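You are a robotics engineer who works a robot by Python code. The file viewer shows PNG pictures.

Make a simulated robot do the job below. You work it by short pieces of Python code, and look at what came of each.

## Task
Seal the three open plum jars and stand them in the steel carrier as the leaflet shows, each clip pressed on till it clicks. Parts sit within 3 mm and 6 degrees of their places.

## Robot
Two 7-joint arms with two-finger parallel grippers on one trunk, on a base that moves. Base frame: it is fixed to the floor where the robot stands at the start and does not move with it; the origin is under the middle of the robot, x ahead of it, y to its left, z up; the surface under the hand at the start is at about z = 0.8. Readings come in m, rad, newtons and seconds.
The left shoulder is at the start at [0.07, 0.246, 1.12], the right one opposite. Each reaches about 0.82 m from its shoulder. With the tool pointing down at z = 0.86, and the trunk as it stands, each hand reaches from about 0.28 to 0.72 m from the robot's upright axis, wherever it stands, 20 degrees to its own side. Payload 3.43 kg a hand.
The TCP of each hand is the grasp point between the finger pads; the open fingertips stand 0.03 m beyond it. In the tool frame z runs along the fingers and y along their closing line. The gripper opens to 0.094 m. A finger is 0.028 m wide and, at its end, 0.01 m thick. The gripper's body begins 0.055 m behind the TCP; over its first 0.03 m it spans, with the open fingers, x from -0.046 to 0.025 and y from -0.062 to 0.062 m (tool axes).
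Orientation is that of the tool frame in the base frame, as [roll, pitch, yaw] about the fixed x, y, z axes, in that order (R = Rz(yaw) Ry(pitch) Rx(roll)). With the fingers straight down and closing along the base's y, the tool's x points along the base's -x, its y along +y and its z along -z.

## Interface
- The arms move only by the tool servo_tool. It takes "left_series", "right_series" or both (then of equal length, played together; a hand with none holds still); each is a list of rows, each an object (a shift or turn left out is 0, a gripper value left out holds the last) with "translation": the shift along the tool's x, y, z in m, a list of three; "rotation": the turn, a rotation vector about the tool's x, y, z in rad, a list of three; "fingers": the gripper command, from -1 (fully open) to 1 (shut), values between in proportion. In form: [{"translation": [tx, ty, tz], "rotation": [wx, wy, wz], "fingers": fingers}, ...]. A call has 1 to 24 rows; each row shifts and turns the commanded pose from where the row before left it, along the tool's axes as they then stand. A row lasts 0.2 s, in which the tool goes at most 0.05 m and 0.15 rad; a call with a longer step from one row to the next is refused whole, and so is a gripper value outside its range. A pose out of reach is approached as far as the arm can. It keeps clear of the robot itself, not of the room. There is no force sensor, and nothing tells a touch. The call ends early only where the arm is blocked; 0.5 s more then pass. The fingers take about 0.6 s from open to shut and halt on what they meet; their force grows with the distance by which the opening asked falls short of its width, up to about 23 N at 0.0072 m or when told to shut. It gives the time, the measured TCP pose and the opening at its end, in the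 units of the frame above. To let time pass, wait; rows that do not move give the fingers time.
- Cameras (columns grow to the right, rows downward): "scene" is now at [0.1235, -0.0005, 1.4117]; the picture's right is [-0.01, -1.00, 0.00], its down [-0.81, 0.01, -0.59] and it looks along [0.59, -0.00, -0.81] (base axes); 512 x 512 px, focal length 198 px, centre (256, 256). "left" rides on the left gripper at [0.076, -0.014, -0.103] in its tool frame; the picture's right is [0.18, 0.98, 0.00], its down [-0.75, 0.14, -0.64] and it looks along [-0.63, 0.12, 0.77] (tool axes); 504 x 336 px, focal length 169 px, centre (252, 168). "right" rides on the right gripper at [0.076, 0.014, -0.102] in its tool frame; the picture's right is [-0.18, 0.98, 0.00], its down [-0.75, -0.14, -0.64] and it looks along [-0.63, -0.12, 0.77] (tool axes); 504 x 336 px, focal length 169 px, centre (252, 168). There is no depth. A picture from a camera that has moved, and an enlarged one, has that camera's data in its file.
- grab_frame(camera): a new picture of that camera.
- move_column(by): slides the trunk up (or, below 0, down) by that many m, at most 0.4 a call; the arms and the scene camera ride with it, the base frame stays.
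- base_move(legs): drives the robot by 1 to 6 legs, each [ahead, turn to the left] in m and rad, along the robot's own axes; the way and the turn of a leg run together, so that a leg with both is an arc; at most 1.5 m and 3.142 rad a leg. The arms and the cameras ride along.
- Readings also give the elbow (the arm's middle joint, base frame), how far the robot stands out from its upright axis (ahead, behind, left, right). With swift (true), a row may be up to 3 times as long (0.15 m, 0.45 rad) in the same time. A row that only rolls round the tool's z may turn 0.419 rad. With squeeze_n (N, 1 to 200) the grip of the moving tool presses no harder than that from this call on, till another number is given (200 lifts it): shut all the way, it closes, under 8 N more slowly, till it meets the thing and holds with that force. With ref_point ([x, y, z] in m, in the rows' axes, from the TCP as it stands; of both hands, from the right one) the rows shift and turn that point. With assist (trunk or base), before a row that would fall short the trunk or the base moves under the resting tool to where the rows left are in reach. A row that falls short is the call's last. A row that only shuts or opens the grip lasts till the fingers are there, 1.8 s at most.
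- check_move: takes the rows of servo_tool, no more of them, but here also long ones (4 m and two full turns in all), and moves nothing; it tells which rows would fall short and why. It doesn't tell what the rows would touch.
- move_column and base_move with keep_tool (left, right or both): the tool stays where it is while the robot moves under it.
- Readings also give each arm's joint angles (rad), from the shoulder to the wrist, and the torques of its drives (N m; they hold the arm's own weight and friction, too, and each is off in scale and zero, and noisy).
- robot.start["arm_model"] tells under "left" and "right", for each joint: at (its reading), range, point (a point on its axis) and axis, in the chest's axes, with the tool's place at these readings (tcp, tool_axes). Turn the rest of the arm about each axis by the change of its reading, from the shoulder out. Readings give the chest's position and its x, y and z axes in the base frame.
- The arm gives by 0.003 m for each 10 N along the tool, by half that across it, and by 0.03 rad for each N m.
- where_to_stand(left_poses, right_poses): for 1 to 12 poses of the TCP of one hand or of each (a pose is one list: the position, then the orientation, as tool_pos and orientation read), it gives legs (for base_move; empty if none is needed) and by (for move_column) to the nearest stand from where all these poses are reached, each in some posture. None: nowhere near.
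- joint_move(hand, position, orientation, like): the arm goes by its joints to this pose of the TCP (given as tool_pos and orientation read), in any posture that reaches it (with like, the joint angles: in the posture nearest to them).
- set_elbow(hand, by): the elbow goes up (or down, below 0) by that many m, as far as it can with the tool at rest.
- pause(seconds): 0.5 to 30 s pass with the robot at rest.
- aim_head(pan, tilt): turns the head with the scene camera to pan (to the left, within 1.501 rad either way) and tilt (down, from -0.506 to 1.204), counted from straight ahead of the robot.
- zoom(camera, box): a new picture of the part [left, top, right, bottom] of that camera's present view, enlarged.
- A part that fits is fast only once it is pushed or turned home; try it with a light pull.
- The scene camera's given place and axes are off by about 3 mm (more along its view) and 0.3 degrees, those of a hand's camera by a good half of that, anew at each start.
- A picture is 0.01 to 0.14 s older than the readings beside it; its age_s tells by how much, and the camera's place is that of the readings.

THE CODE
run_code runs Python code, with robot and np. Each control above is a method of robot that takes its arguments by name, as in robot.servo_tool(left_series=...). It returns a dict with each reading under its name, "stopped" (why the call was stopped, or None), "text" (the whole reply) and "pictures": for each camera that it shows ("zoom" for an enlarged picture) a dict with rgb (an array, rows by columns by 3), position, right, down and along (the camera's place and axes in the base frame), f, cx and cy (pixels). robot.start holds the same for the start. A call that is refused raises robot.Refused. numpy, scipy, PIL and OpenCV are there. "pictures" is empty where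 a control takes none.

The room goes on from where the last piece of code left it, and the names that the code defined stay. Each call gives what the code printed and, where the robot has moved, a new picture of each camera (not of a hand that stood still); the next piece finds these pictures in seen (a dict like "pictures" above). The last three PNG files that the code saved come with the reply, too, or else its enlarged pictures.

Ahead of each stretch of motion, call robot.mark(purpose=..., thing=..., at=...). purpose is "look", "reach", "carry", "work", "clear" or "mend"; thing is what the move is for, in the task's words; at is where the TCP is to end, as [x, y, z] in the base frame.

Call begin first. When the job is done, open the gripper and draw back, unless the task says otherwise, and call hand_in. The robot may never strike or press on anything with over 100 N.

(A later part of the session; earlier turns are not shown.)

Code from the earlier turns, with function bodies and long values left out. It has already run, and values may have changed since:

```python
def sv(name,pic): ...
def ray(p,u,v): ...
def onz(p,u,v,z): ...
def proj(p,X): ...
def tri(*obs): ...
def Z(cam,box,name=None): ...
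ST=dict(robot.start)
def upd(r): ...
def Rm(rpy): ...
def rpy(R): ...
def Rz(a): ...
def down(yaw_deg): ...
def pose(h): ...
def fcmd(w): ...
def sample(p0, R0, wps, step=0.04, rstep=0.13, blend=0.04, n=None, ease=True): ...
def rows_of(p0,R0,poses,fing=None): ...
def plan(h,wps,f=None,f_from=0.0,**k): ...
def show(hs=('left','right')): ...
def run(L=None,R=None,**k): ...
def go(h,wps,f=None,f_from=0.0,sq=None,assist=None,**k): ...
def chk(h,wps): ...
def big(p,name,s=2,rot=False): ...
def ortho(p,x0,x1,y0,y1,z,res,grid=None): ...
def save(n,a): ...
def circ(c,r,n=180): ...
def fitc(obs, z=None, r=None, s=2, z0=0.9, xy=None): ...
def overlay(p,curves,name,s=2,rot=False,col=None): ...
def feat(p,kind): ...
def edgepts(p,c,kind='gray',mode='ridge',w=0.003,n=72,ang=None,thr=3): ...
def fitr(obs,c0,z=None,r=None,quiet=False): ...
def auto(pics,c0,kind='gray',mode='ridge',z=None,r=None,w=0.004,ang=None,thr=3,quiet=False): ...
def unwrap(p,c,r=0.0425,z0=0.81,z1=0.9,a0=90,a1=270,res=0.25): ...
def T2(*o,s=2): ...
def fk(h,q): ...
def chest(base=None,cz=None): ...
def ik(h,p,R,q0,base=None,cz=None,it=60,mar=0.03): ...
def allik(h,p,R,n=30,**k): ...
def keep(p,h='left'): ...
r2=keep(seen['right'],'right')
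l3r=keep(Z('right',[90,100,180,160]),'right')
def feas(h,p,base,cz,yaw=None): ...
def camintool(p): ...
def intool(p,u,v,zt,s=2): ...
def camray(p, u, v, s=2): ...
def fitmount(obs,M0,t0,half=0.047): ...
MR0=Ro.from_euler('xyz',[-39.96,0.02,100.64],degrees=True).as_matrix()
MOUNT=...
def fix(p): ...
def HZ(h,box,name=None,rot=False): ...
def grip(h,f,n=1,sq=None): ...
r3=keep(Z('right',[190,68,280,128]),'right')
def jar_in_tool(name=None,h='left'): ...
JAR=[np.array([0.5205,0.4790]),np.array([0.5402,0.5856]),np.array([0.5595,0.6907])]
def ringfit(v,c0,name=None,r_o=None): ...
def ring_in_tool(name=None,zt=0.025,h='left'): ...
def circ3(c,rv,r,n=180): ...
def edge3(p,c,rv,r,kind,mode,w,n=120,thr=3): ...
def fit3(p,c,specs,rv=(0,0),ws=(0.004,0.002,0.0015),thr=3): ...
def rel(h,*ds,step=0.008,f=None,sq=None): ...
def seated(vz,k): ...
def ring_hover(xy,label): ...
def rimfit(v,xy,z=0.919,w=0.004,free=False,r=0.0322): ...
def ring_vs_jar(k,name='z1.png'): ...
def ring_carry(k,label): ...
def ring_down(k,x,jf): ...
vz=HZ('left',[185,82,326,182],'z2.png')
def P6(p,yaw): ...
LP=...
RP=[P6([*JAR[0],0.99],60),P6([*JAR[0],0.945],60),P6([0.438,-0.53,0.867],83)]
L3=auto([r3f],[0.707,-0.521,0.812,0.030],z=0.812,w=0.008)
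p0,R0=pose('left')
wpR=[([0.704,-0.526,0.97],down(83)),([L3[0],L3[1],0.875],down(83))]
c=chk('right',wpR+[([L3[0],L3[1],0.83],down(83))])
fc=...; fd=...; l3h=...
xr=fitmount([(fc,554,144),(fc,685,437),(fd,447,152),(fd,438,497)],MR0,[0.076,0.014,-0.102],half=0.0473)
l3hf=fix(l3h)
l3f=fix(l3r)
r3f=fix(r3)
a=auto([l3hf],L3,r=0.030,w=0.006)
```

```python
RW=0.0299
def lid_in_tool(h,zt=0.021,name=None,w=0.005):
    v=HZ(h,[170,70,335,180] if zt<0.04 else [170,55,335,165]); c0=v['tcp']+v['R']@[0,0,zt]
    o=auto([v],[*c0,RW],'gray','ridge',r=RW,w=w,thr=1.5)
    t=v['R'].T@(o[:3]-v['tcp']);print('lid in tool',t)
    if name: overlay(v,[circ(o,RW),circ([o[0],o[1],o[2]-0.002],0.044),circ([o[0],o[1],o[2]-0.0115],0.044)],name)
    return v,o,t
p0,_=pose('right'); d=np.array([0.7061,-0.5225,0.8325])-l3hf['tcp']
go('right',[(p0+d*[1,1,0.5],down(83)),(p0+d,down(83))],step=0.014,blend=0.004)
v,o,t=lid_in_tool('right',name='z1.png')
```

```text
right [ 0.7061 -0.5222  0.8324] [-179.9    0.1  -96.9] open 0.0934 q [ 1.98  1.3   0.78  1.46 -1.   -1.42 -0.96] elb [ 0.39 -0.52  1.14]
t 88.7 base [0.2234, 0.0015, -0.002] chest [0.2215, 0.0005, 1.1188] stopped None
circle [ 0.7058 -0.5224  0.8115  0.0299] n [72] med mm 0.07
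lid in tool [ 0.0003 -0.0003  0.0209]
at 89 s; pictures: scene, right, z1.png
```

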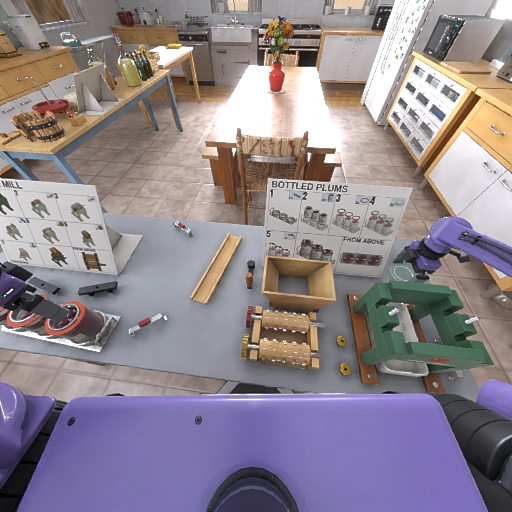

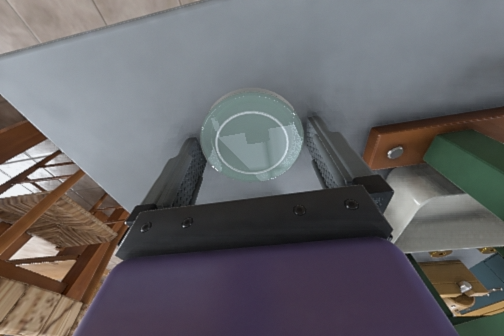

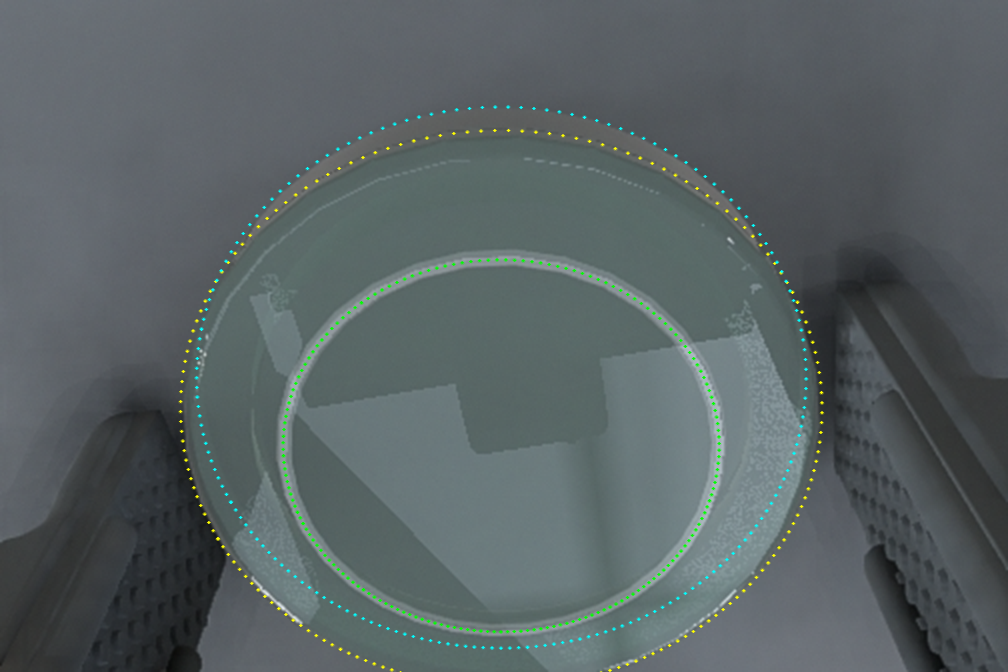

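```python
p0,_=pose('right')
wp=[([p0[0],p0[1],1.0],down(83)),([0.69,-0.50,1.065],down(83)),([0.60,-0.15,1.065],down(83)),([0.541,0.108,1.05],down(83))]
c=chk('right',wp); c=chk('right',wp+[([0.541,0.108,0.94],down(83))])
def rel2(p,P=(0.298,0.227,30)):  # where a point would be for the robot as it stands now, if it stood at P
    b=ST['robot x, y, heading'];d=Rz(-np.radians(P[2]))@(np.array(p,float)-[P[0],P[1],0]);return Rz(b[2])@d+[b[0],b[1],0]
for P in [(0.298,0.227,30),(0.29,0.22,33)]:
    h=P[2];print(P)
    chk('right',wp[:3]+[(rel2([*JAR[0],1.0],P),down(113-h)),(rel2([*JAR[0],0.94],P),down(113-h)),(rel2([*JAR[1],1.02],P),down(169.4-h)),(rel2([*JAR[1],0.945],P),down(169.4-h))])
    chk('right',wp[:3]+[(rel2([*JAR[0],1.0],P),down(113-h)),(rel2([0.72,0.3,1.0],P),down(130-h)),(rel2([0.915,0.2955,0.93],P),down(142-h)),(rel2([0.915,0.2955,0.865],P),down(142-h))])
    chk('right',wp[:3]+[(rel2([0.8,0.1,1.1],P),down(100-h)),(rel2([0.7,-0.3,1.1],P),down(90-h)),(rel2([0.44,-0.535,1.05],P),down(83-h)),(rel2([0.44,-0.535,0.865],P),down(83-h))])
    chk('left',[(rel2([0.6026,0.89,0.95],P),down(30-h)),(rel2([0.6026,0.89,0.832],P),down(30-h)),(rel2([0.6,0.8,1.0],P),down(30-h)),(rel2([*JAR[2],0.94],P),down(30-h)),(rel2([0.69,0.84,0.95],P),down(-7-h)),(rel2([0.69,0.84,0.832],P),down(-7-h)),(rel2([*JAR[1],1.0],P),down(-7-h)),(rel2([*JAR[1],0.94],P),down(-7-h)),(rel2([0.527,0.314,1.0],P),down(32-h)),(rel2([0.527,0.314,0.865],P),down(32-h))])
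```

```text
every row is in reach
every row is in reach
(0.298, 0.227, 30)
every row is in reach
every row is in reach
right hand would fall short: row 6, 7 (row 6: joint 2, 6 at its end (1 is at the shoulder); short by 0.278 m and 0.087 rad; another posture of the arm reaches the last pose; with assist the robot looks for a place from which the rows are in reach)
left hand would fall short: row 10 (row 10: the arm would meet the robot's body; short by 0.016 m and 0.0 rad; another posture of the arm reaches the last pose; with assist the robot looks for a place from which the rows are in reach)
(0.29, 0.22, 33)
every row is in reach
every row is in reach
right hand would fall short: row 6, 7 (row 6: joint 2, 6 at its end (1 is at the shoulder); short by 0.314 m and 0.105 rad; another posture of the arm reaches the last pose; with assist the robot looks for a place from which the rows are in reach)
left hand would fall short: row 10 (row 10: the arm would meet the robot's body; short by 0.023 m and 0.0 rad; another posture of the arm reaches the last pose; with assist the robot looks for a place from which the rows are in reach)
at 89 s; pictures: scene
```

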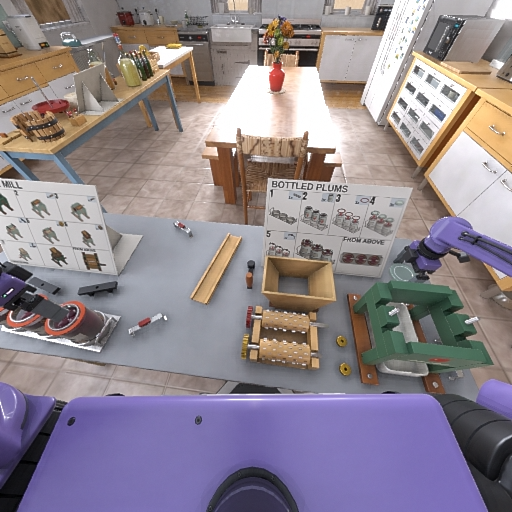

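```python
for P in [(0.26,0.23,20),(0.25,0.24,22),(0.25,0.23,25),(0.24,0.25,20)]:
    h=P[2];print(P)
    chk('right',wp[:3]+[(rel2([*JAR[0],1.04],P),down(113-h)),(rel2([*JAR[0],0.94],P),down(113-h)),(rel2([*JAR[0],1.02],P),down(169.4-h)),(rel2([*JAR[0],0.945],P),down(169.4-h))])
    chk('left',[(rel2([0.6026,0.89,0.95],P),down(30-h)),(rel2([0.6026,0.89,0.832],P),down(30-h)),(rel2([0.6,0.8,1.0],P),down(30-h)),(rel2([*JAR[2],0.94],P),down(30-h)),(rel2([0.69,0.84,0.95],P),down(-7-h)),(rel2([0.69,0.84,0.832],P),down(-7-h)),(rel2([*JAR[1],1.0],P),down(-7-h)),(rel2([*JAR[1],0.94],P),down(-7-h)),(rel2([0.527,0.314,1.0],P),down(32-h)),(rel2([0.527,0.314,0.865],P),down(32-h))])
    Pb=(P[0],P[1],-12);h=-12
    chk('left',[(rel2([0.75,0.35,1.0],Pb),down(-38-h)),(rel2([0.915,0.2955,0.95],Pb),down(-38-h)),(rel2([0.915,0.2955,0.865],Pb),down(-38-h))])
    chk('right',wp[:3]+[(rel2([0.55,-0.25,1.08],Pb),down(83-h)),(rel2([0.44,-0.535,1.05],Pb),down(83-h)),(rel2([0.44,-0.535,0.865],Pb),down(83-h))])
```

```text
(0.26, 0.23, 20)
every row is in reach
left hand would fall short: row 7 (row 7: the arm would meet the robot's body; short by 0.018 m and 0.0 rad; another posture of the arm reaches the last pose; with assist the robot looks for a place from which the rows are in reach)
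every row is in reach
every row is in reach
(0.25, 0.24, 22)
every row is in reach
left hand would fall short: row 10 (row 10: the arm would meet the robot's body; short by 0.01 m and 0.0 rad; another posture of the arm reaches the last pose; with assist the robot looks for a place from which the rows are in reach)
every row is in reach
every row is in reach
(0.25, 0.23, 25)
every row is in reach
left hand would fall short: row 10 (row 10: the arm would meet the robot's body; short by 0.023 m and 0.0 rad; another posture of the arm reaches the last pose; with assist the robot looks for a place from which the rows are in reach)
every row is in reach
every row is in reach
(0.24, 0.25, 20)
every row is in reach
left hand would fall short: row 10 (row 10: the arm would meet the robot's body; short by 0.009 m and 0.0 rad; another posture of the arm reaches the last pose; with assist the robot looks for a place from which the rows are in reach)
every row is in reach
every row is in reach
at 89 s; pictures: scene
```

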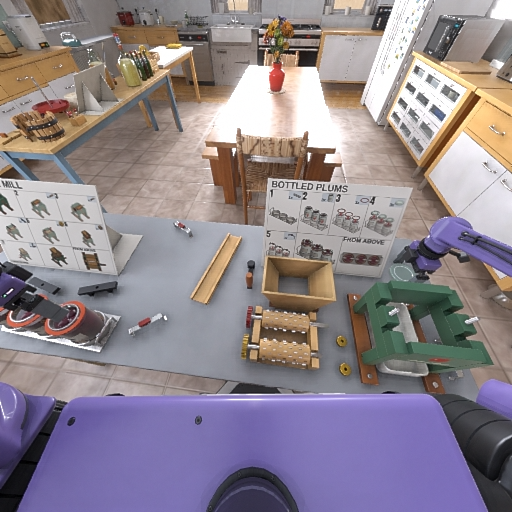

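```python
for u,v in[(780,455),(830,365),(915,215),(965,150),(1005,140),(915,150)]: print((u,v),onz(r2,u/2,v/2,0.0),onz(r2,u/2,v/2,0.45),onz(r2,u/2,v/2,0.75))
im=ortho(r2,-1.5,1.0,-1.2,2.0,0.0,0.004,0.5); 
im2=ortho(seen['scene'],-1.5,1.0,-1.2,2.0,0.0,0.004,0.5)
save('z1.png',np.hstack([im,im2]))
big(Z('right',[380,0,504,200]),'z2.png')
big(Z('left',[0,0,504,336]),'z3.png')
```

```text
(780, 455) [-0.6332  1.7292  0.    ] [-0.2194  0.8052  0.45  ] [0.0565 0.1892 0.75  ]
(830, 365) [-0.7046  0.929   0.    ] [-0.2626  0.3208  0.45  ] [ 0.032  -0.0847  0.75  ]
(915, 215) [-0.7747  0.2061  0.    ] [-0.305  -0.1169  0.45  ] [ 0.0081 -0.3322  0.75  ]
(965, 150) [-0.8315  0.0188  0.    ] [-0.3394 -0.2303  0.45  ] [-0.0114 -0.3963  0.75  ]
(1005, 140) [-0.9296  0.0223  0.    ] [-0.3988 -0.2281  0.45  ] [-0.045  -0.3951  0.75  ]
(915, 150) [-0.689  -0.0264  0.    ] [-0.2532 -0.2577  0.45  ] [ 0.0374 -0.4118  0.75  ]
at 89 s; pictures: z1.png, z2.png, z3.png
```

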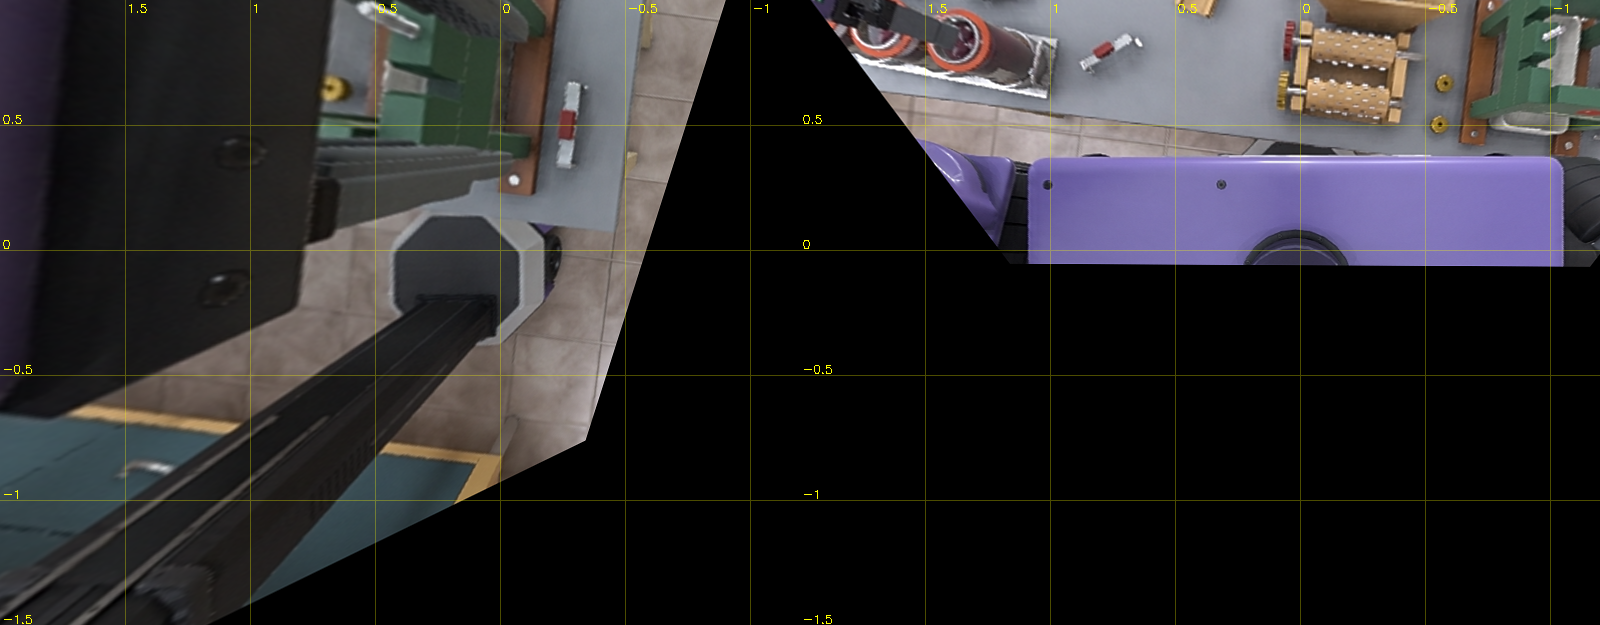

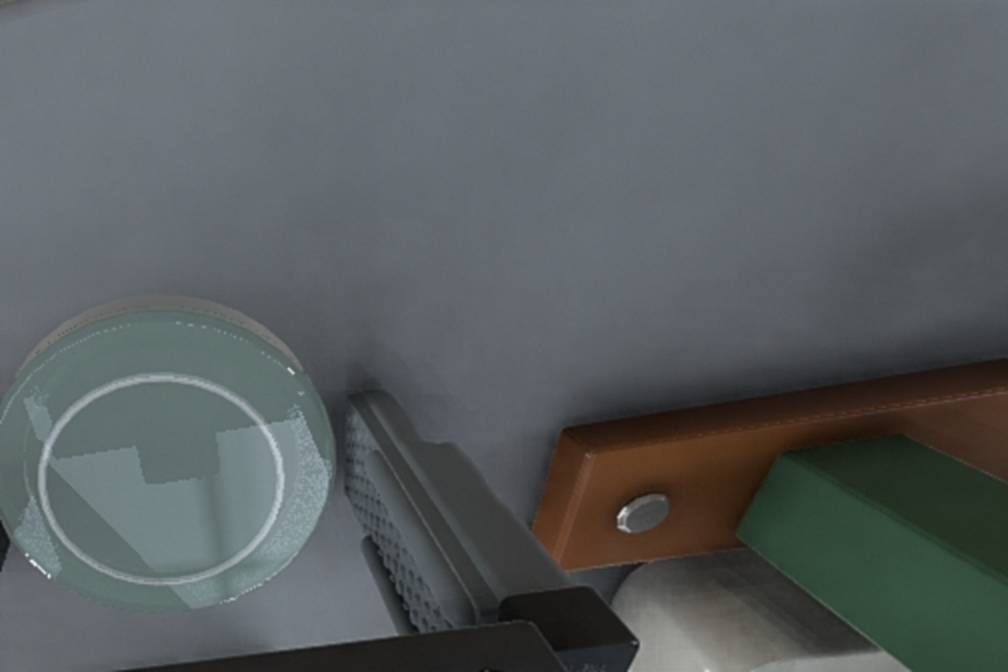

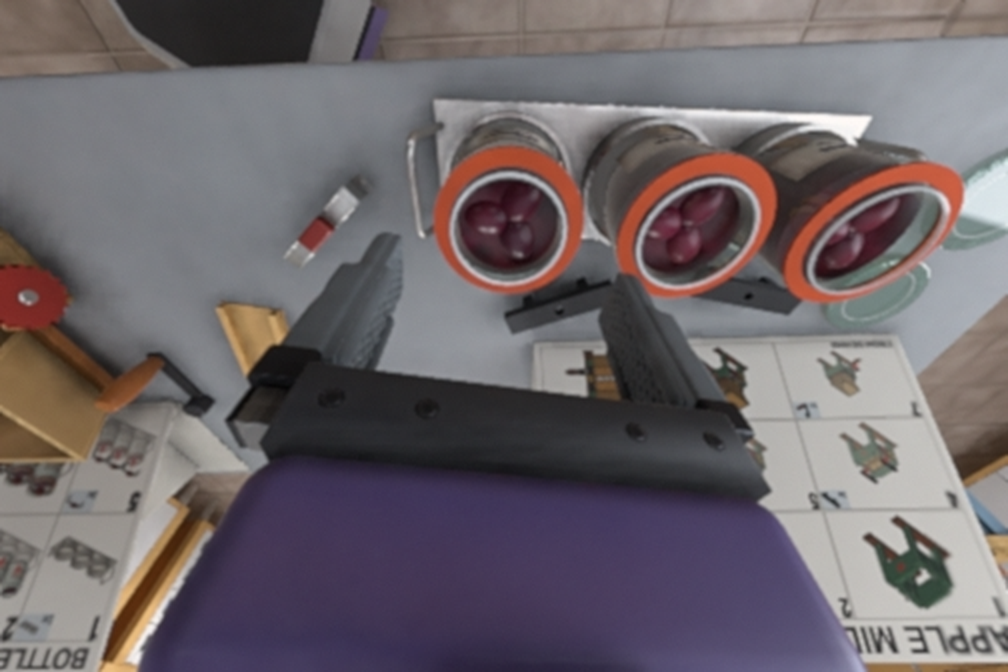

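```python
P=(0.24,0.24,20)
p0,_=pose('right'); end=rel2([*JAR[0],1.03],P)
wp=[([p0[0],p0[1],1.0],down(83)),([0.69,-0.50,1.065],down(83)),([0.61,-0.17,1.065],down(88)),(end,down(93))]
c=chk('right',wp)
if 'every row' in c['text']:
    grip('right',1.0)
    robot.mark(purpose='carry',thing='glass lid from behind the mill',at=[float(JAR[0][0]),float(JAR[0][1]),0.945])
    if ST['right_opening']>0.08:
        go('right',wp,blend=0.05,step=0.042)
        v,o,t=lid_in_tool('right',name='z1.png'); show(['left']); print(ST['stands out'])
```

```text
every row is in reach
opening 0.0866
right [0.5727 0.1288 1.0294] [179.6  -0.4 -87. ] open 0.0866 q [ 2.25 -0.08  1.3   1.59 -0.41 -1.55  0.31] elb [ 0.52 -0.19  1.29]
t 94.8 base [0.2234, 0.0015, -0.002] chest [0.2216, 0.0005, 1.1186] stopped None
circle [0.5725 0.1275 1.0083 0.0299] n [72] med mm 0.06
lid in tool [ 0.0003 -0.0001  0.0208]
left [0.5189 0.479  1.0014] [180.    0.2 160.8] open 0.0943 q [ 2.82 -0.12 -0.91  2.22  0.7  -1.   -1.24] elb [0.4  0.23 1.39]
t 94.8 base [0.2234, 0.0015, -0.002] chest [0.2216, 0.0005, 1.1186] stopped None
[0.41, 0.272, 0.541, 0.309]
at 95 s; pictures: scene, right, z1.png
```

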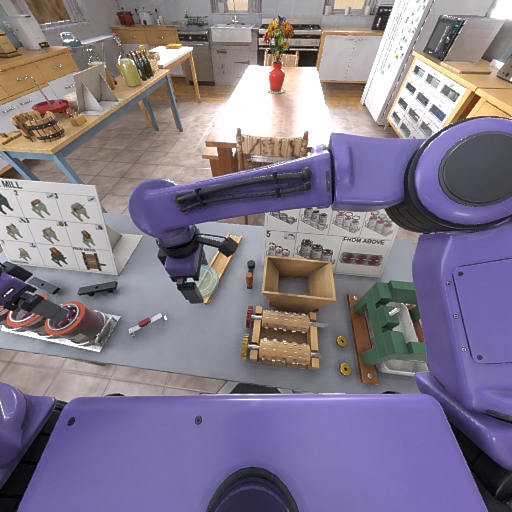

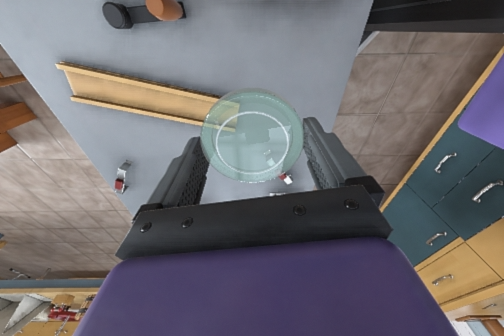

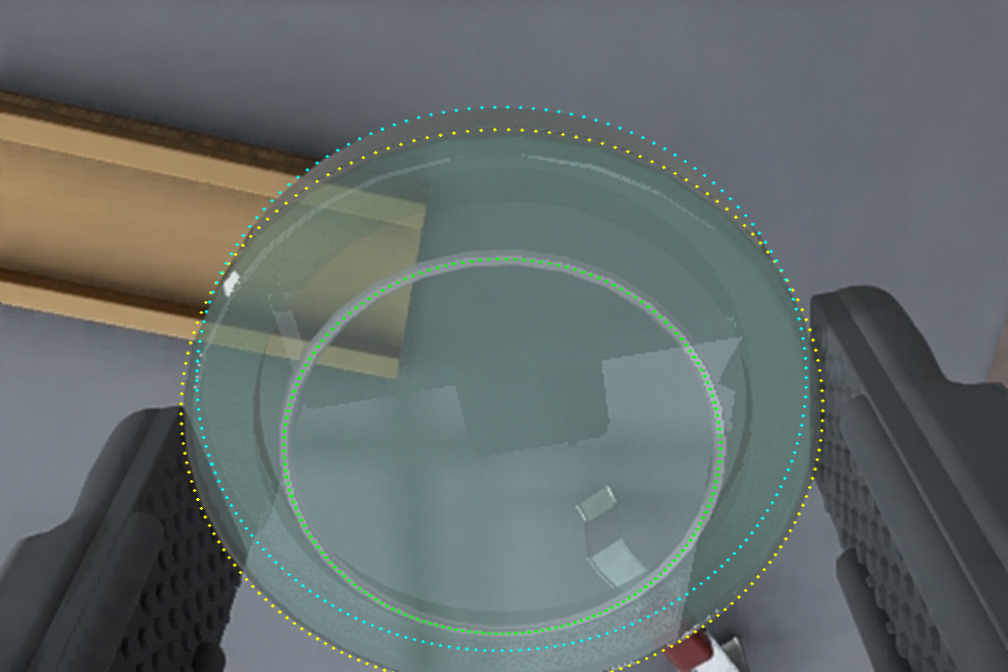

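```python
b=ST['robot x, y, heading'];d=np.array(P[:2])-b[:2];a=np.arctan2(d[1],d[0])
legs=[[0.0,float(a-b[2])],[float(np.linalg.norm(d)),0.0],[0.0,float(np.radians(P[2])-a)]];print(legs)
r=upd(robot.base_move(legs=legs)); show(); print(r['text'][-400:])
```

```text
[[0.0, 1.5033067167243082], [0.23907699596573484, 0.0], [0.0, -1.1522408663254422]]
left [0.3804 0.7831 1.0007] [180.    0.2 178.9] open 0.0943 q [ 2.82 -0.12 -0.9   2.22  0.7  -1.   -1.23] elb [0.34 0.52 1.39]
right [0.5418 0.4676 1.0294] [179.5  -0.5 -68.8] open 0.0866 q [ 2.25 -0.08  1.29  1.59 -0.41 -1.55  0.3 ] elb [0.59 0.14 1.29]
t 103.3 base [0.2479, 0.2356, 0.319] chest [0.2469, 0.2358, 1.1196] stopped None
]
right_joint torques: [15.81, 7.27, 9.11, -7.11, 0.0, 0.24, -0.14]
right_elbow: [0.5909, 0.145, 1.2893]
trunk travel left (down, up): [-0.699, 0.141]
robot x, y, heading: [0.2479, 0.2356, 0.319]
stands out: [0.411, 0.272, 0.541, 0.309]
chest position: [0.2469, 0.2358, 1.1196]
chest axes: [[0.9491, 0.3148, -0.0003], [-0.3148, 0.9491, -0.0001], [0.0002, 0.0002, 1.0]]
head pan, tilt: [-0.007, 0.937]
at 103 s; pictures: scene, right, left
```

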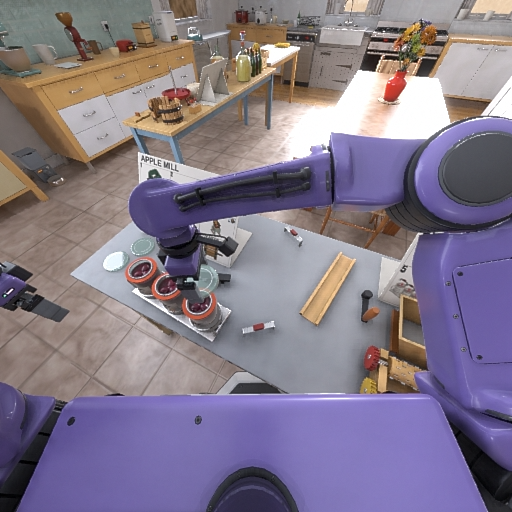

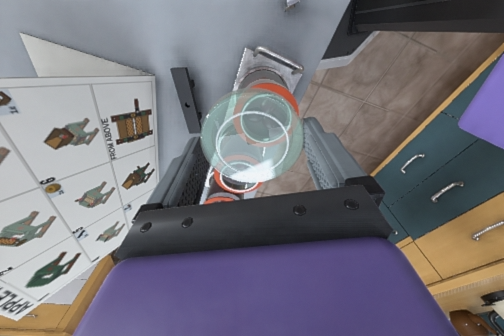

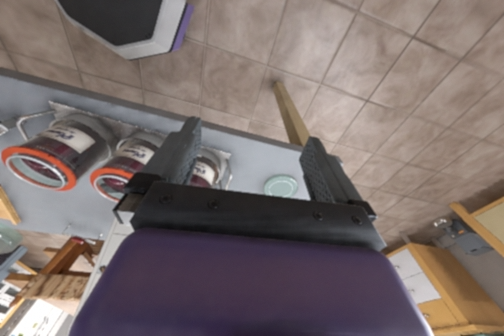

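```python
va=HZ('right',[205,65,335,160]); ja=auto([va],[*JAR[0],0.9195,0.0322],'min','ridge',z=0.9195,r=0.0322,w=0.005); overlay(va,[circ(ja,.0322)],'z2.png')
if np.linalg.norm(ja[:2]-JAR[0])<0.006:
    go('right',[([ja[0],ja[1],0.985],down(113)),([ja[0],ja[1],0.958],down(113))],step=0.022,blend=0.012)
def lid_vs_jar(h,k,name='z1.png',zt=0.0208,zj=0.9195):
    v,o,t=lid_in_tool(h,zt=zt,w=0.0015)
    v=HZ(h,[180,75,325,180])
    # drop rim points that lie on the lid's own white ring
    lw=proj(v,circ(o,RW,720));c=np.array([*JAR[k],zj,0.0322])
    for ww in(0.004,0.003,0.0015):
        pts=edgepts(v,c,'min','ridge',ww,n=120,thr=1.5);pts=[q for q in pts if np.min(np.linalg.norm(lw-np.array(q),axis=1))>7]
        c=fitr([(v,pts)],c,z=zj if ww>0.0035 else None,r=0.0322,quiet=ww>0.002)
    overlay(v,[circ(o,RW),circ(c,.0322)],name); print('jar - lid',c[:3]-o[:3]); return o,c
o,c=lid_vs_jar('right',0)
```

```text
circle [0.5198 0.4796 0.9195 0.0322] n [72] med mm 0.13
right [0.5168 0.4817 0.9599] [-179.9    0.1  -67.2] open 0.0866 q [ 2.16 -0.18  1.23  1.62 -0.57 -1.37  0.3 ] elb [0.59 0.17 1.27]
t 104.9 base [0.2479, 0.2356, 0.319] chest [0.2467, 0.2358, 1.1192] stopped None
circle [0.5176 0.4807 0.9385 0.0299] n [72] med mm 0.13
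lid in tool [ 0.0006 -0.0002  0.0204]
circle [0.5196 0.479  0.9211 0.0322] n [110] med mm 0.10
jar - lid [ 0.002  -0.0017 -0.0174]
at 105 s; pictures: scene, right, z2.png, z1.png
```

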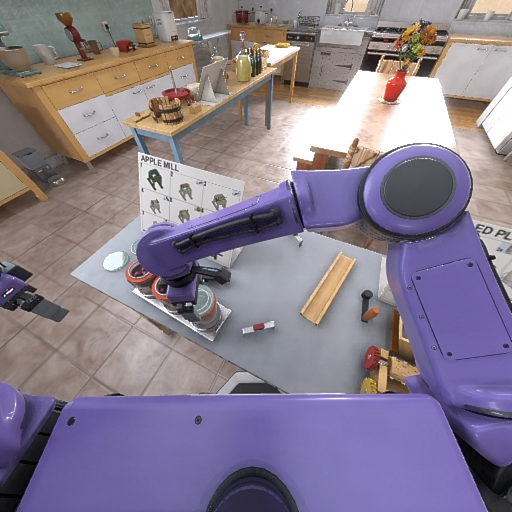

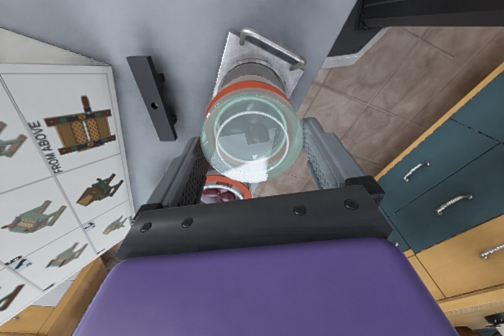

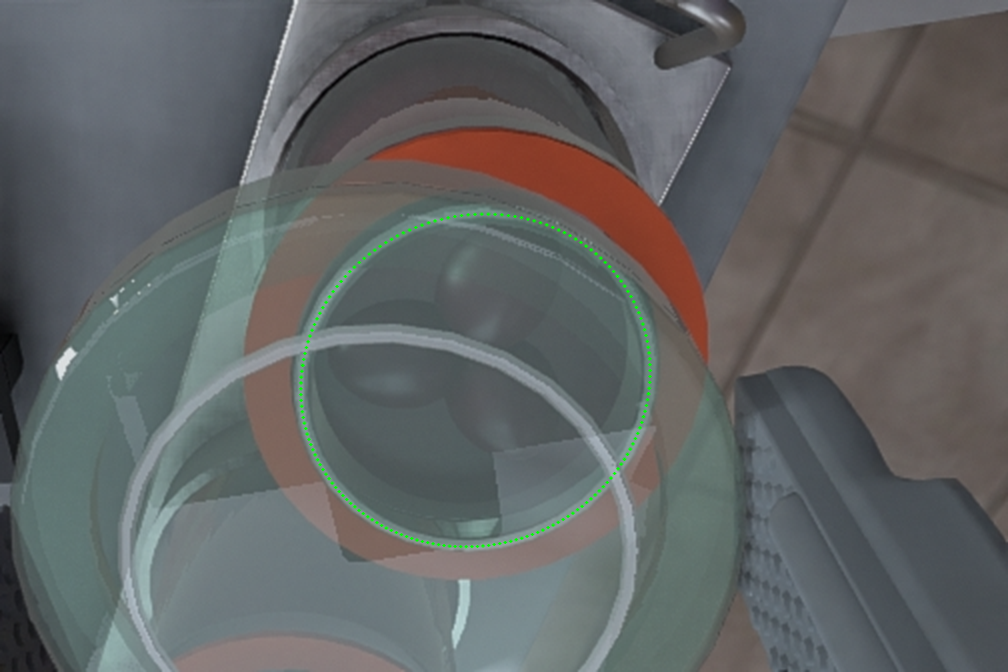

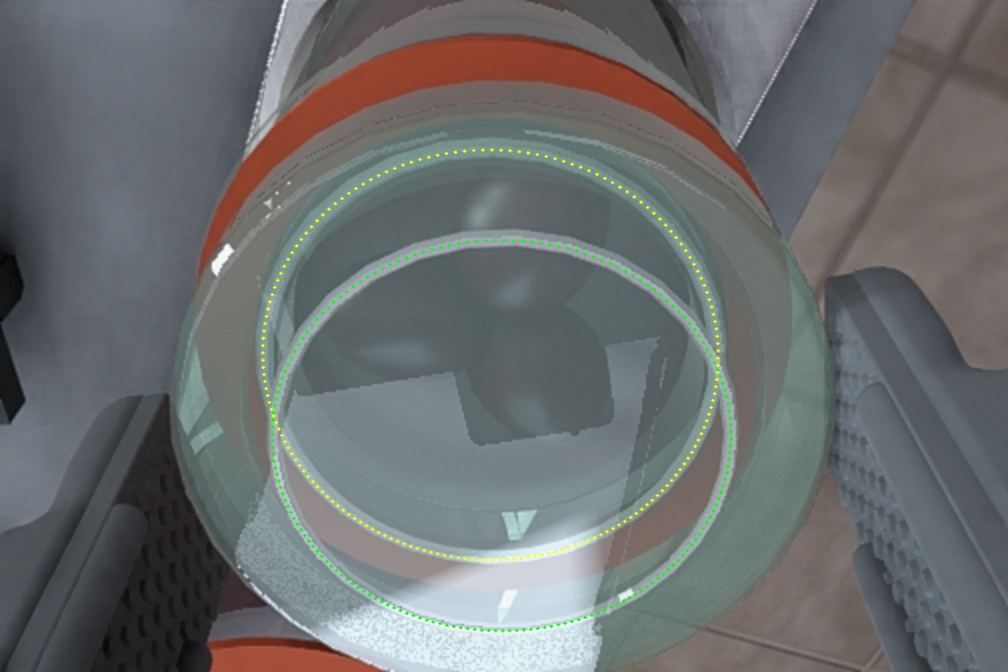

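```python
def lid_down(h,k,o,c,zt=0.0208):
    d=c[:3]-o[:3]
    if np.hypot(d[0],d[1])>0.0009:
        rel(h,[d[0]*0.85,d[1]*0.85,min(0,d[2]+0.0145)],step=0.005)
        o,c=lid_vs_jar(h,k,zt=zt); d=c[:3]-o[:3]
    if np.hypot(d[0],d[1])>0.0018: print('not aligned');return
    rel(h,[d[0]*0.7,d[1]*0.7,-0.0015],[0,0,d[2]+0.0015+0.0035-0.001],step=0.004)
    return lid_vs_jar(h,k,'z2.png',zt=zt)
c[:2]=[0.5195,0.4795]
res=lid_down('right',0,o,c)
```

```text
right [0.5205 0.4789 0.9554] [-180.     0.1  -67.2] open 0.0866 q [ 2.16 -0.18  1.22  1.63 -0.58 -1.36  0.3 ] elb [0.59 0.17 1.27]
t 105.7 base [0.2479, 0.2356, 0.319] chest [0.2469, 0.2358, 1.1192] stopped None
circle [0.5204 0.4784 0.9344 0.0299] n [72] med mm 0.11
lid in tool [ 0.0006 -0.0002  0.0203]
circle [0.5197 0.4783 0.9203 0.0322] n [104] med mm 0.06
jar - lid [-0.0007 -0.     -0.0141]
right [0.5197 0.4797 0.946 ] [-180.     0.2  -67.2] open 0.0866 q [ 2.15 -0.19  1.21  1.63 -0.59 -1.34  0.3 ] elb [0.59 0.18 1.26]
t 107.0 base [0.2479, 0.2356, 0.319] chest [0.2481, 0.235, 1.1189] stopped None
circle [0.5199 0.4785 0.9259 0.0299] n [70] med mm 0.13
lid in tool [ 0.0005 -0.0002  0.0202]
circle [0.5197 0.4782 0.9201 0.0322] n [66] med mm 0.05
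jar - lid [-0.0002 -0.0003 -0.0058]
at 107 s; pictures: scene, right, z1.png, z2.png
```

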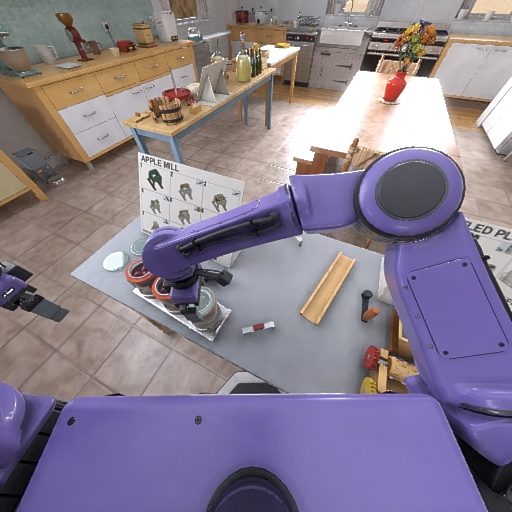

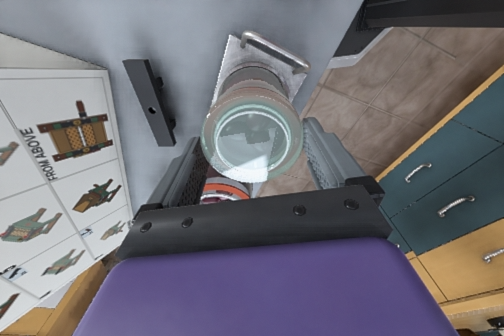

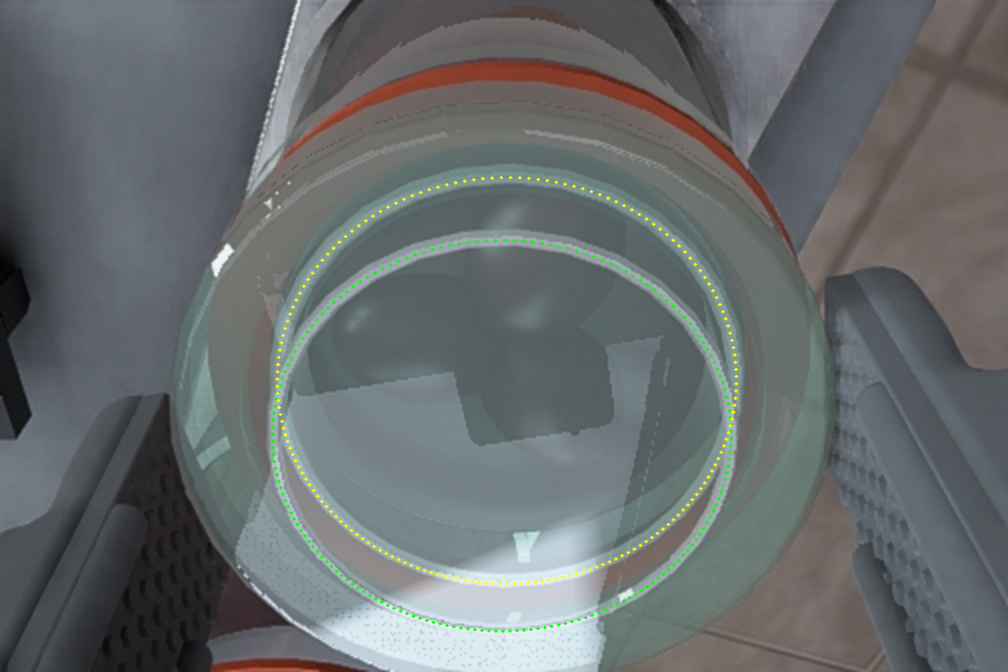

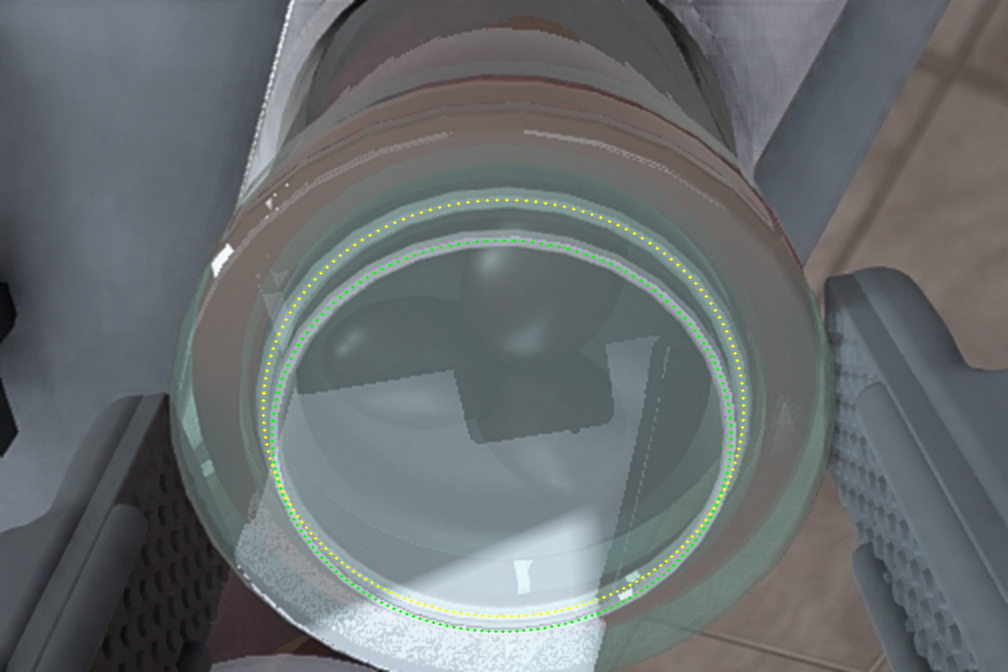

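```python
robot.mark(purpose='work',thing='glass lid on the near jar',at=[0.5197,0.4795,0.944])
upd(robot.servo_tool(right_series=[{'translation':[0,0,0.002]}])); show(['right'])
o,c=lid_vs_jar('right',0,'z2.png')
big(Z('scene',[180,285,235,340]),'z1.png')
```

```text
right [0.5197 0.4797 0.946 ] [-180.     0.2  -67.2] open 0.0866 q [ 2.15 -0.19  1.21  1.62 -0.59 -1.34  0.3 ] elb [0.59 0.18 1.26]
t 107.4 base [0.2479, 0.2356, 0.319] chest [0.2478, 0.2348, 1.1188] stopped None
circle [0.5199 0.4785 0.9259 0.0299] n [71] med mm 0.13
lid in tool [ 0.0006 -0.0002  0.0202]
circle [0.5197 0.4782 0.9201 0.0322] n [69] med mm 0.05
jar - lid [-0.0002 -0.0003 -0.0058]
at 107 s; pictures: scene, z2.png, z1.png
```

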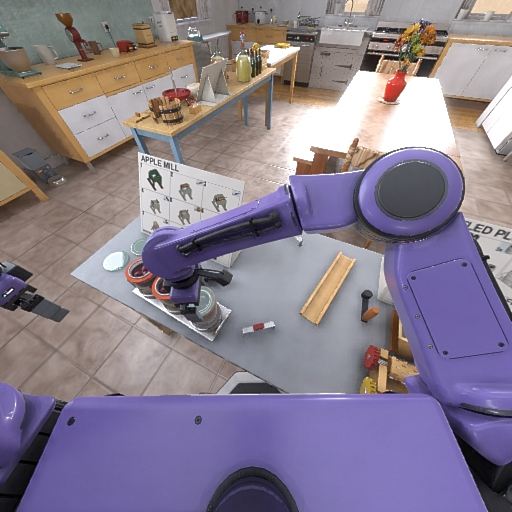

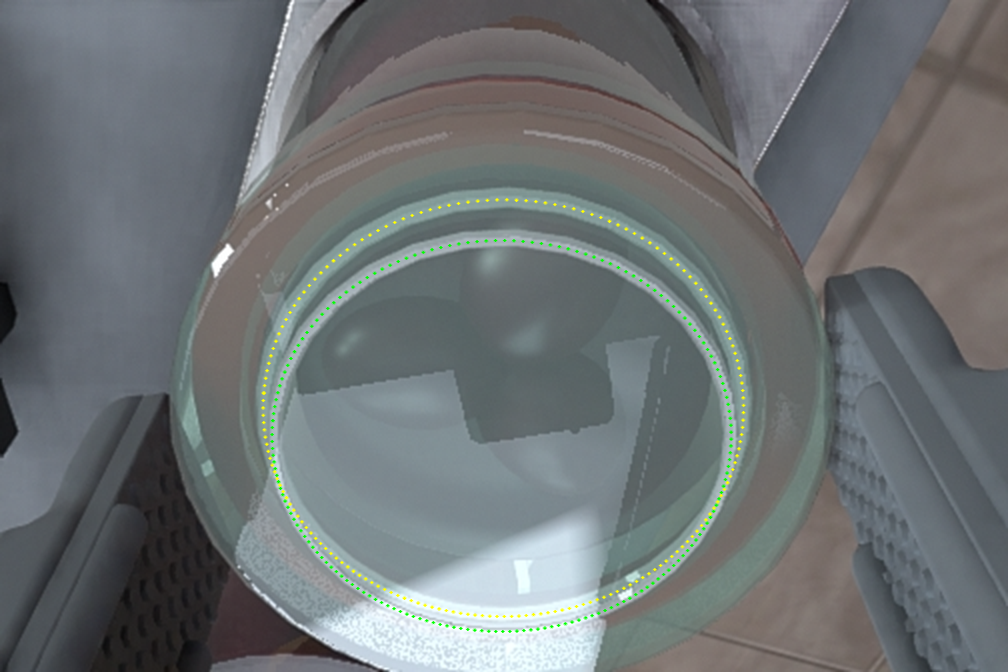

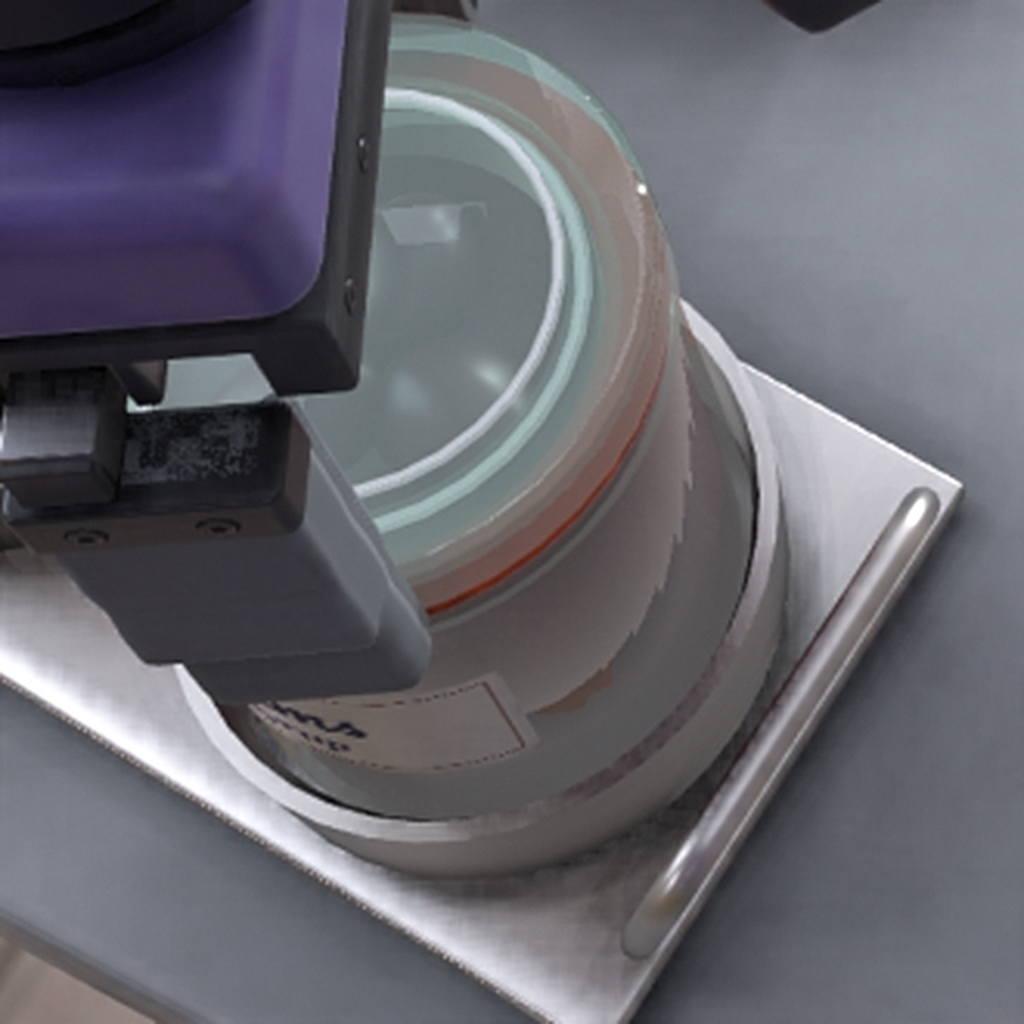

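```python
p0,R0=pose('right'); YL=-35
wpR=[([p0[0],p0[1],1.02],R0),([0.62,0.30,1.06],down(110)),([0.68,0.10,1.08],down(108))]
wpL=[([0.53,0.87,0.985],down(-25)),([0.6026,0.890,0.93],down(YL)),([0.6026,0.890,0.872],down(YL))]
a=chk('right',wpR); b=chk('left',wpL+[([0.6026,0.890,0.832],down(YL))])
if 'every row' in a['text'] and 'every row' in b['text']:
    robot.mark(purpose='clear',thing='glass lid on the near jar',at=[0.68,0.10,1.08])
    grip('right',-1.0)
    go('right',wpR,blend=0.03)
    robot.mark(purpose='reach',thing='second glass lid',at=[0.6026,0.890,0.8325])
    go('left',wpL,blend=0.03)
    v,o,t=lid_in_tool('left',zt=0.06,name='z1.png')
    big(Z('scene',[115,245,230,360]),'z2.png')
```

```text
every row is in reach
every row is in reach
opening 0.0941
right [0.6801 0.1017 1.0805] [-179.9    0.1  -71.7] open 0.0941 q [ 2.61  1.22  0.97  2.21 -0.37 -2.1   0.07] elb [ 0.55 -0.2   1.22]
t 111.5 base [0.2479, 0.2356, 0.319] chest [0.2481, 0.2362, 1.1171] stopped None
left [0.6043 0.8898 0.8705] [-179.9   -0.1  145.2] open 0.0943 q [ 2.11  0.26 -0.49  1.22  0.66 -1.09 -1.33] elb [0.45 0.65 1.24]
t 114.0 base [0.2479, 0.2356, 0.319] chest [0.2477, 0.2356, 1.1176] stopped None
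circle [0.6044 0.89   0.8092 0.0299] n [72] med mm 0.06
lid in tool [0.0005 0.0006 0.061 ]
at 114 s; pictures: scene, right, left, z1.png, z2.png
```

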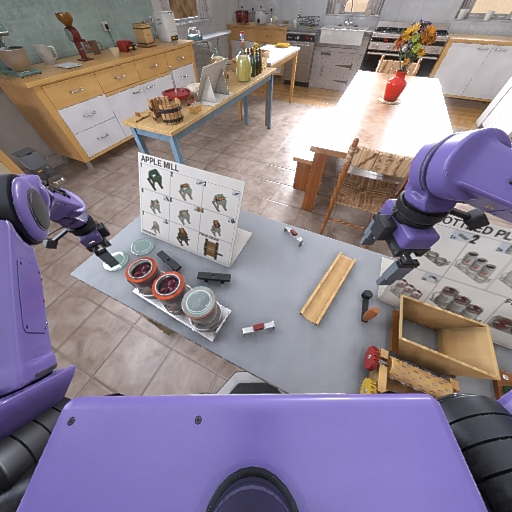

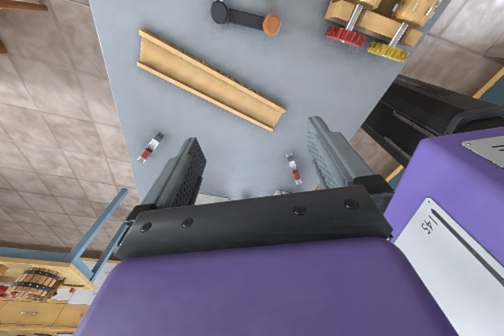

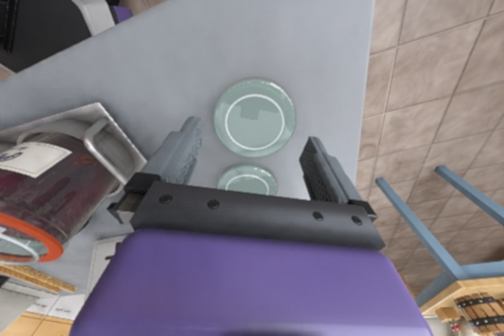

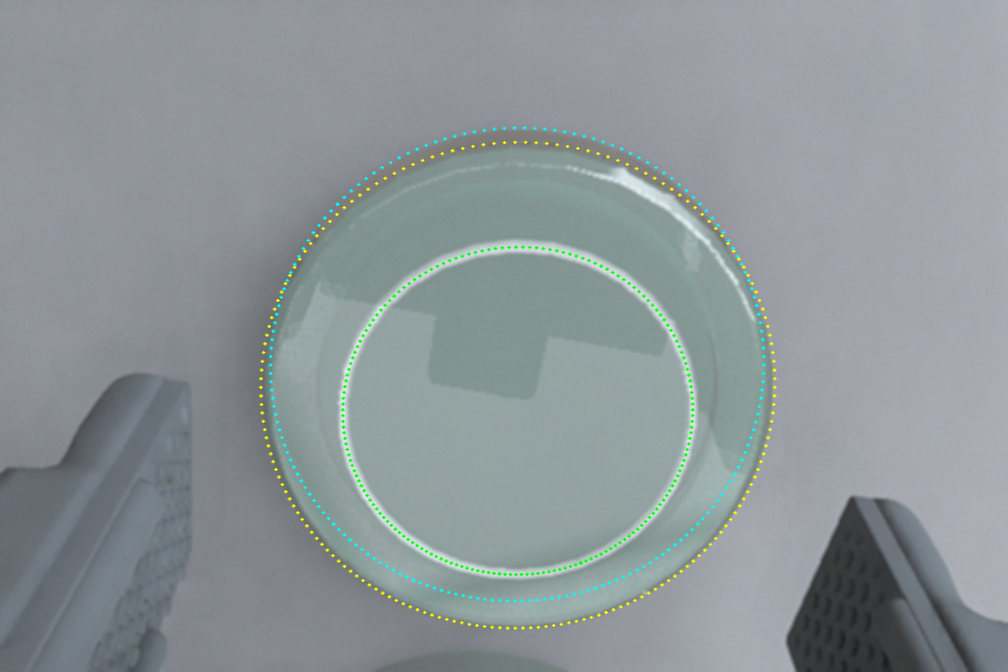

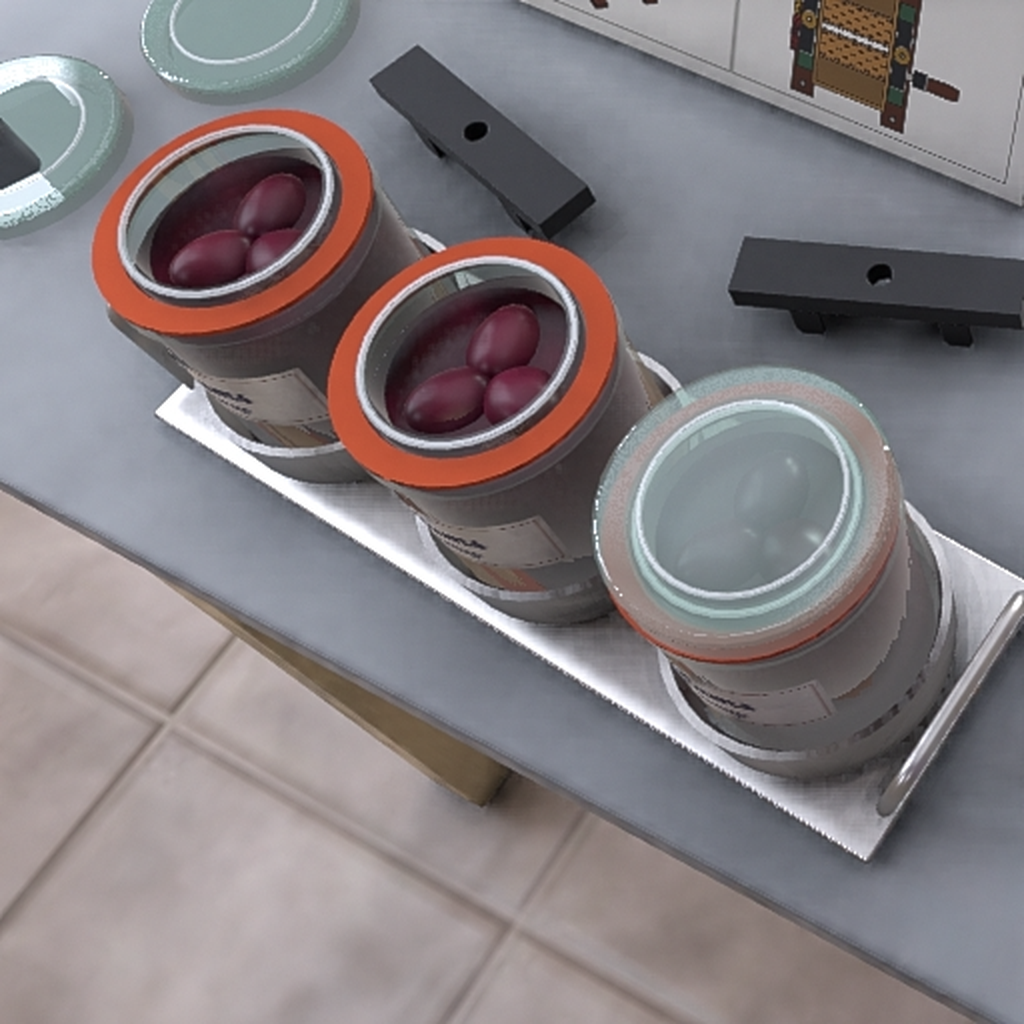

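```python
def lid_pick(v,o):
    p0,_=pose('left'); back=(np.array(v['position'])-o[:3]); oo=o[:3]+back*(0.8115-o[2])/back[2]
    d=np.array([oo[0],oo[1],0.8325])-v['tcp']
    go('left',[(p0+d*[1,1,0.5],down(YL)),(p0+d,down(YL))],step=0.014,blend=0.004)
    return lid_in_tool('left',name='z1.png')
def lid_carry(k,label,zt):
    p0,_=pose('left')
    wp=[([p0[0],p0[1],0.93],down(YL)),([0.5*p0[0]+0.5*0.56,0.79,0.99],down(YL)),([JAR[k][0]+0.003,JAR[k][1]+0.015,0.985],down(YL)),([JAR[k][0],JAR[k][1],0.958],down(YL))]
    c=chk('left',wp+[([JAR[k][0],JAR[k][1],0.943],down(YL))])
    if 'every row' not in c['text']: return
    grip('left',1.0)
    robot.mark(purpose='carry',thing=label,at=[float(JAR[k][0]),float(JAR[k][1]),0.946])
    if ST['left_opening']>0.08:
        go('left',wp,blend=0.04); return lid_vs_jar('left',k,zt=zt)
JAR=[np.array([0.5197,0.4787]),np.array([0.5395,0.5858]),np.array([0.5601,0.6905])]
v,o,t=lid_pick(v,o)
if np.abs(t[:2]).max()<0.0028 and t[2]<0.025: res=lid_carry(1,'second glass lid',t[2]); print(res)
```

```text
left [0.6037 0.8915 0.8352] [-180.    -0.1  144.7] open 0.0943 q [ 2.02  0.27 -0.47  1.18  0.68 -1.03 -1.37] elb [0.45 0.66 1.22]
t 115.2 base [0.2479, 0.2356, 0.319] chest [0.2477, 0.2356, 1.118] stopped None
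circle [0.6048 0.8905 0.8108 0.0299] n [72] med mm 0.06
lid in tool [-0.001   0.0004  0.0237]
every row is in reach
opening 0.0862
left [0.5394 0.5853 0.9576] [179.9   0.3 145.1] open 0.0862 q [ 2.93 -0.21 -0.04  2.28  0.56 -0.79 -1.  ] elb [0.34 0.46 1.39]
t 119.0 base [0.2479, 0.2356, 0.319] chest [0.2476, 0.2357, 1.1181] stopped None
circle [0.5398 0.5846 0.9335 0.0299] n [72] med mm 0.07
lid in tool [-0.0009  0.0001  0.0232]
circle [0.5398 0.5859 0.919  0.0322] n [106] med mm 0.07
jar - lid [ 0.      0.0013 -0.0145]
(array([0.5398, 0.5846, 0.9335, 0.0299]), array([0.5398, 0.5859, 0.919 , 0.0322]))
at 119 s; pictures: scene, left, z1.png
```

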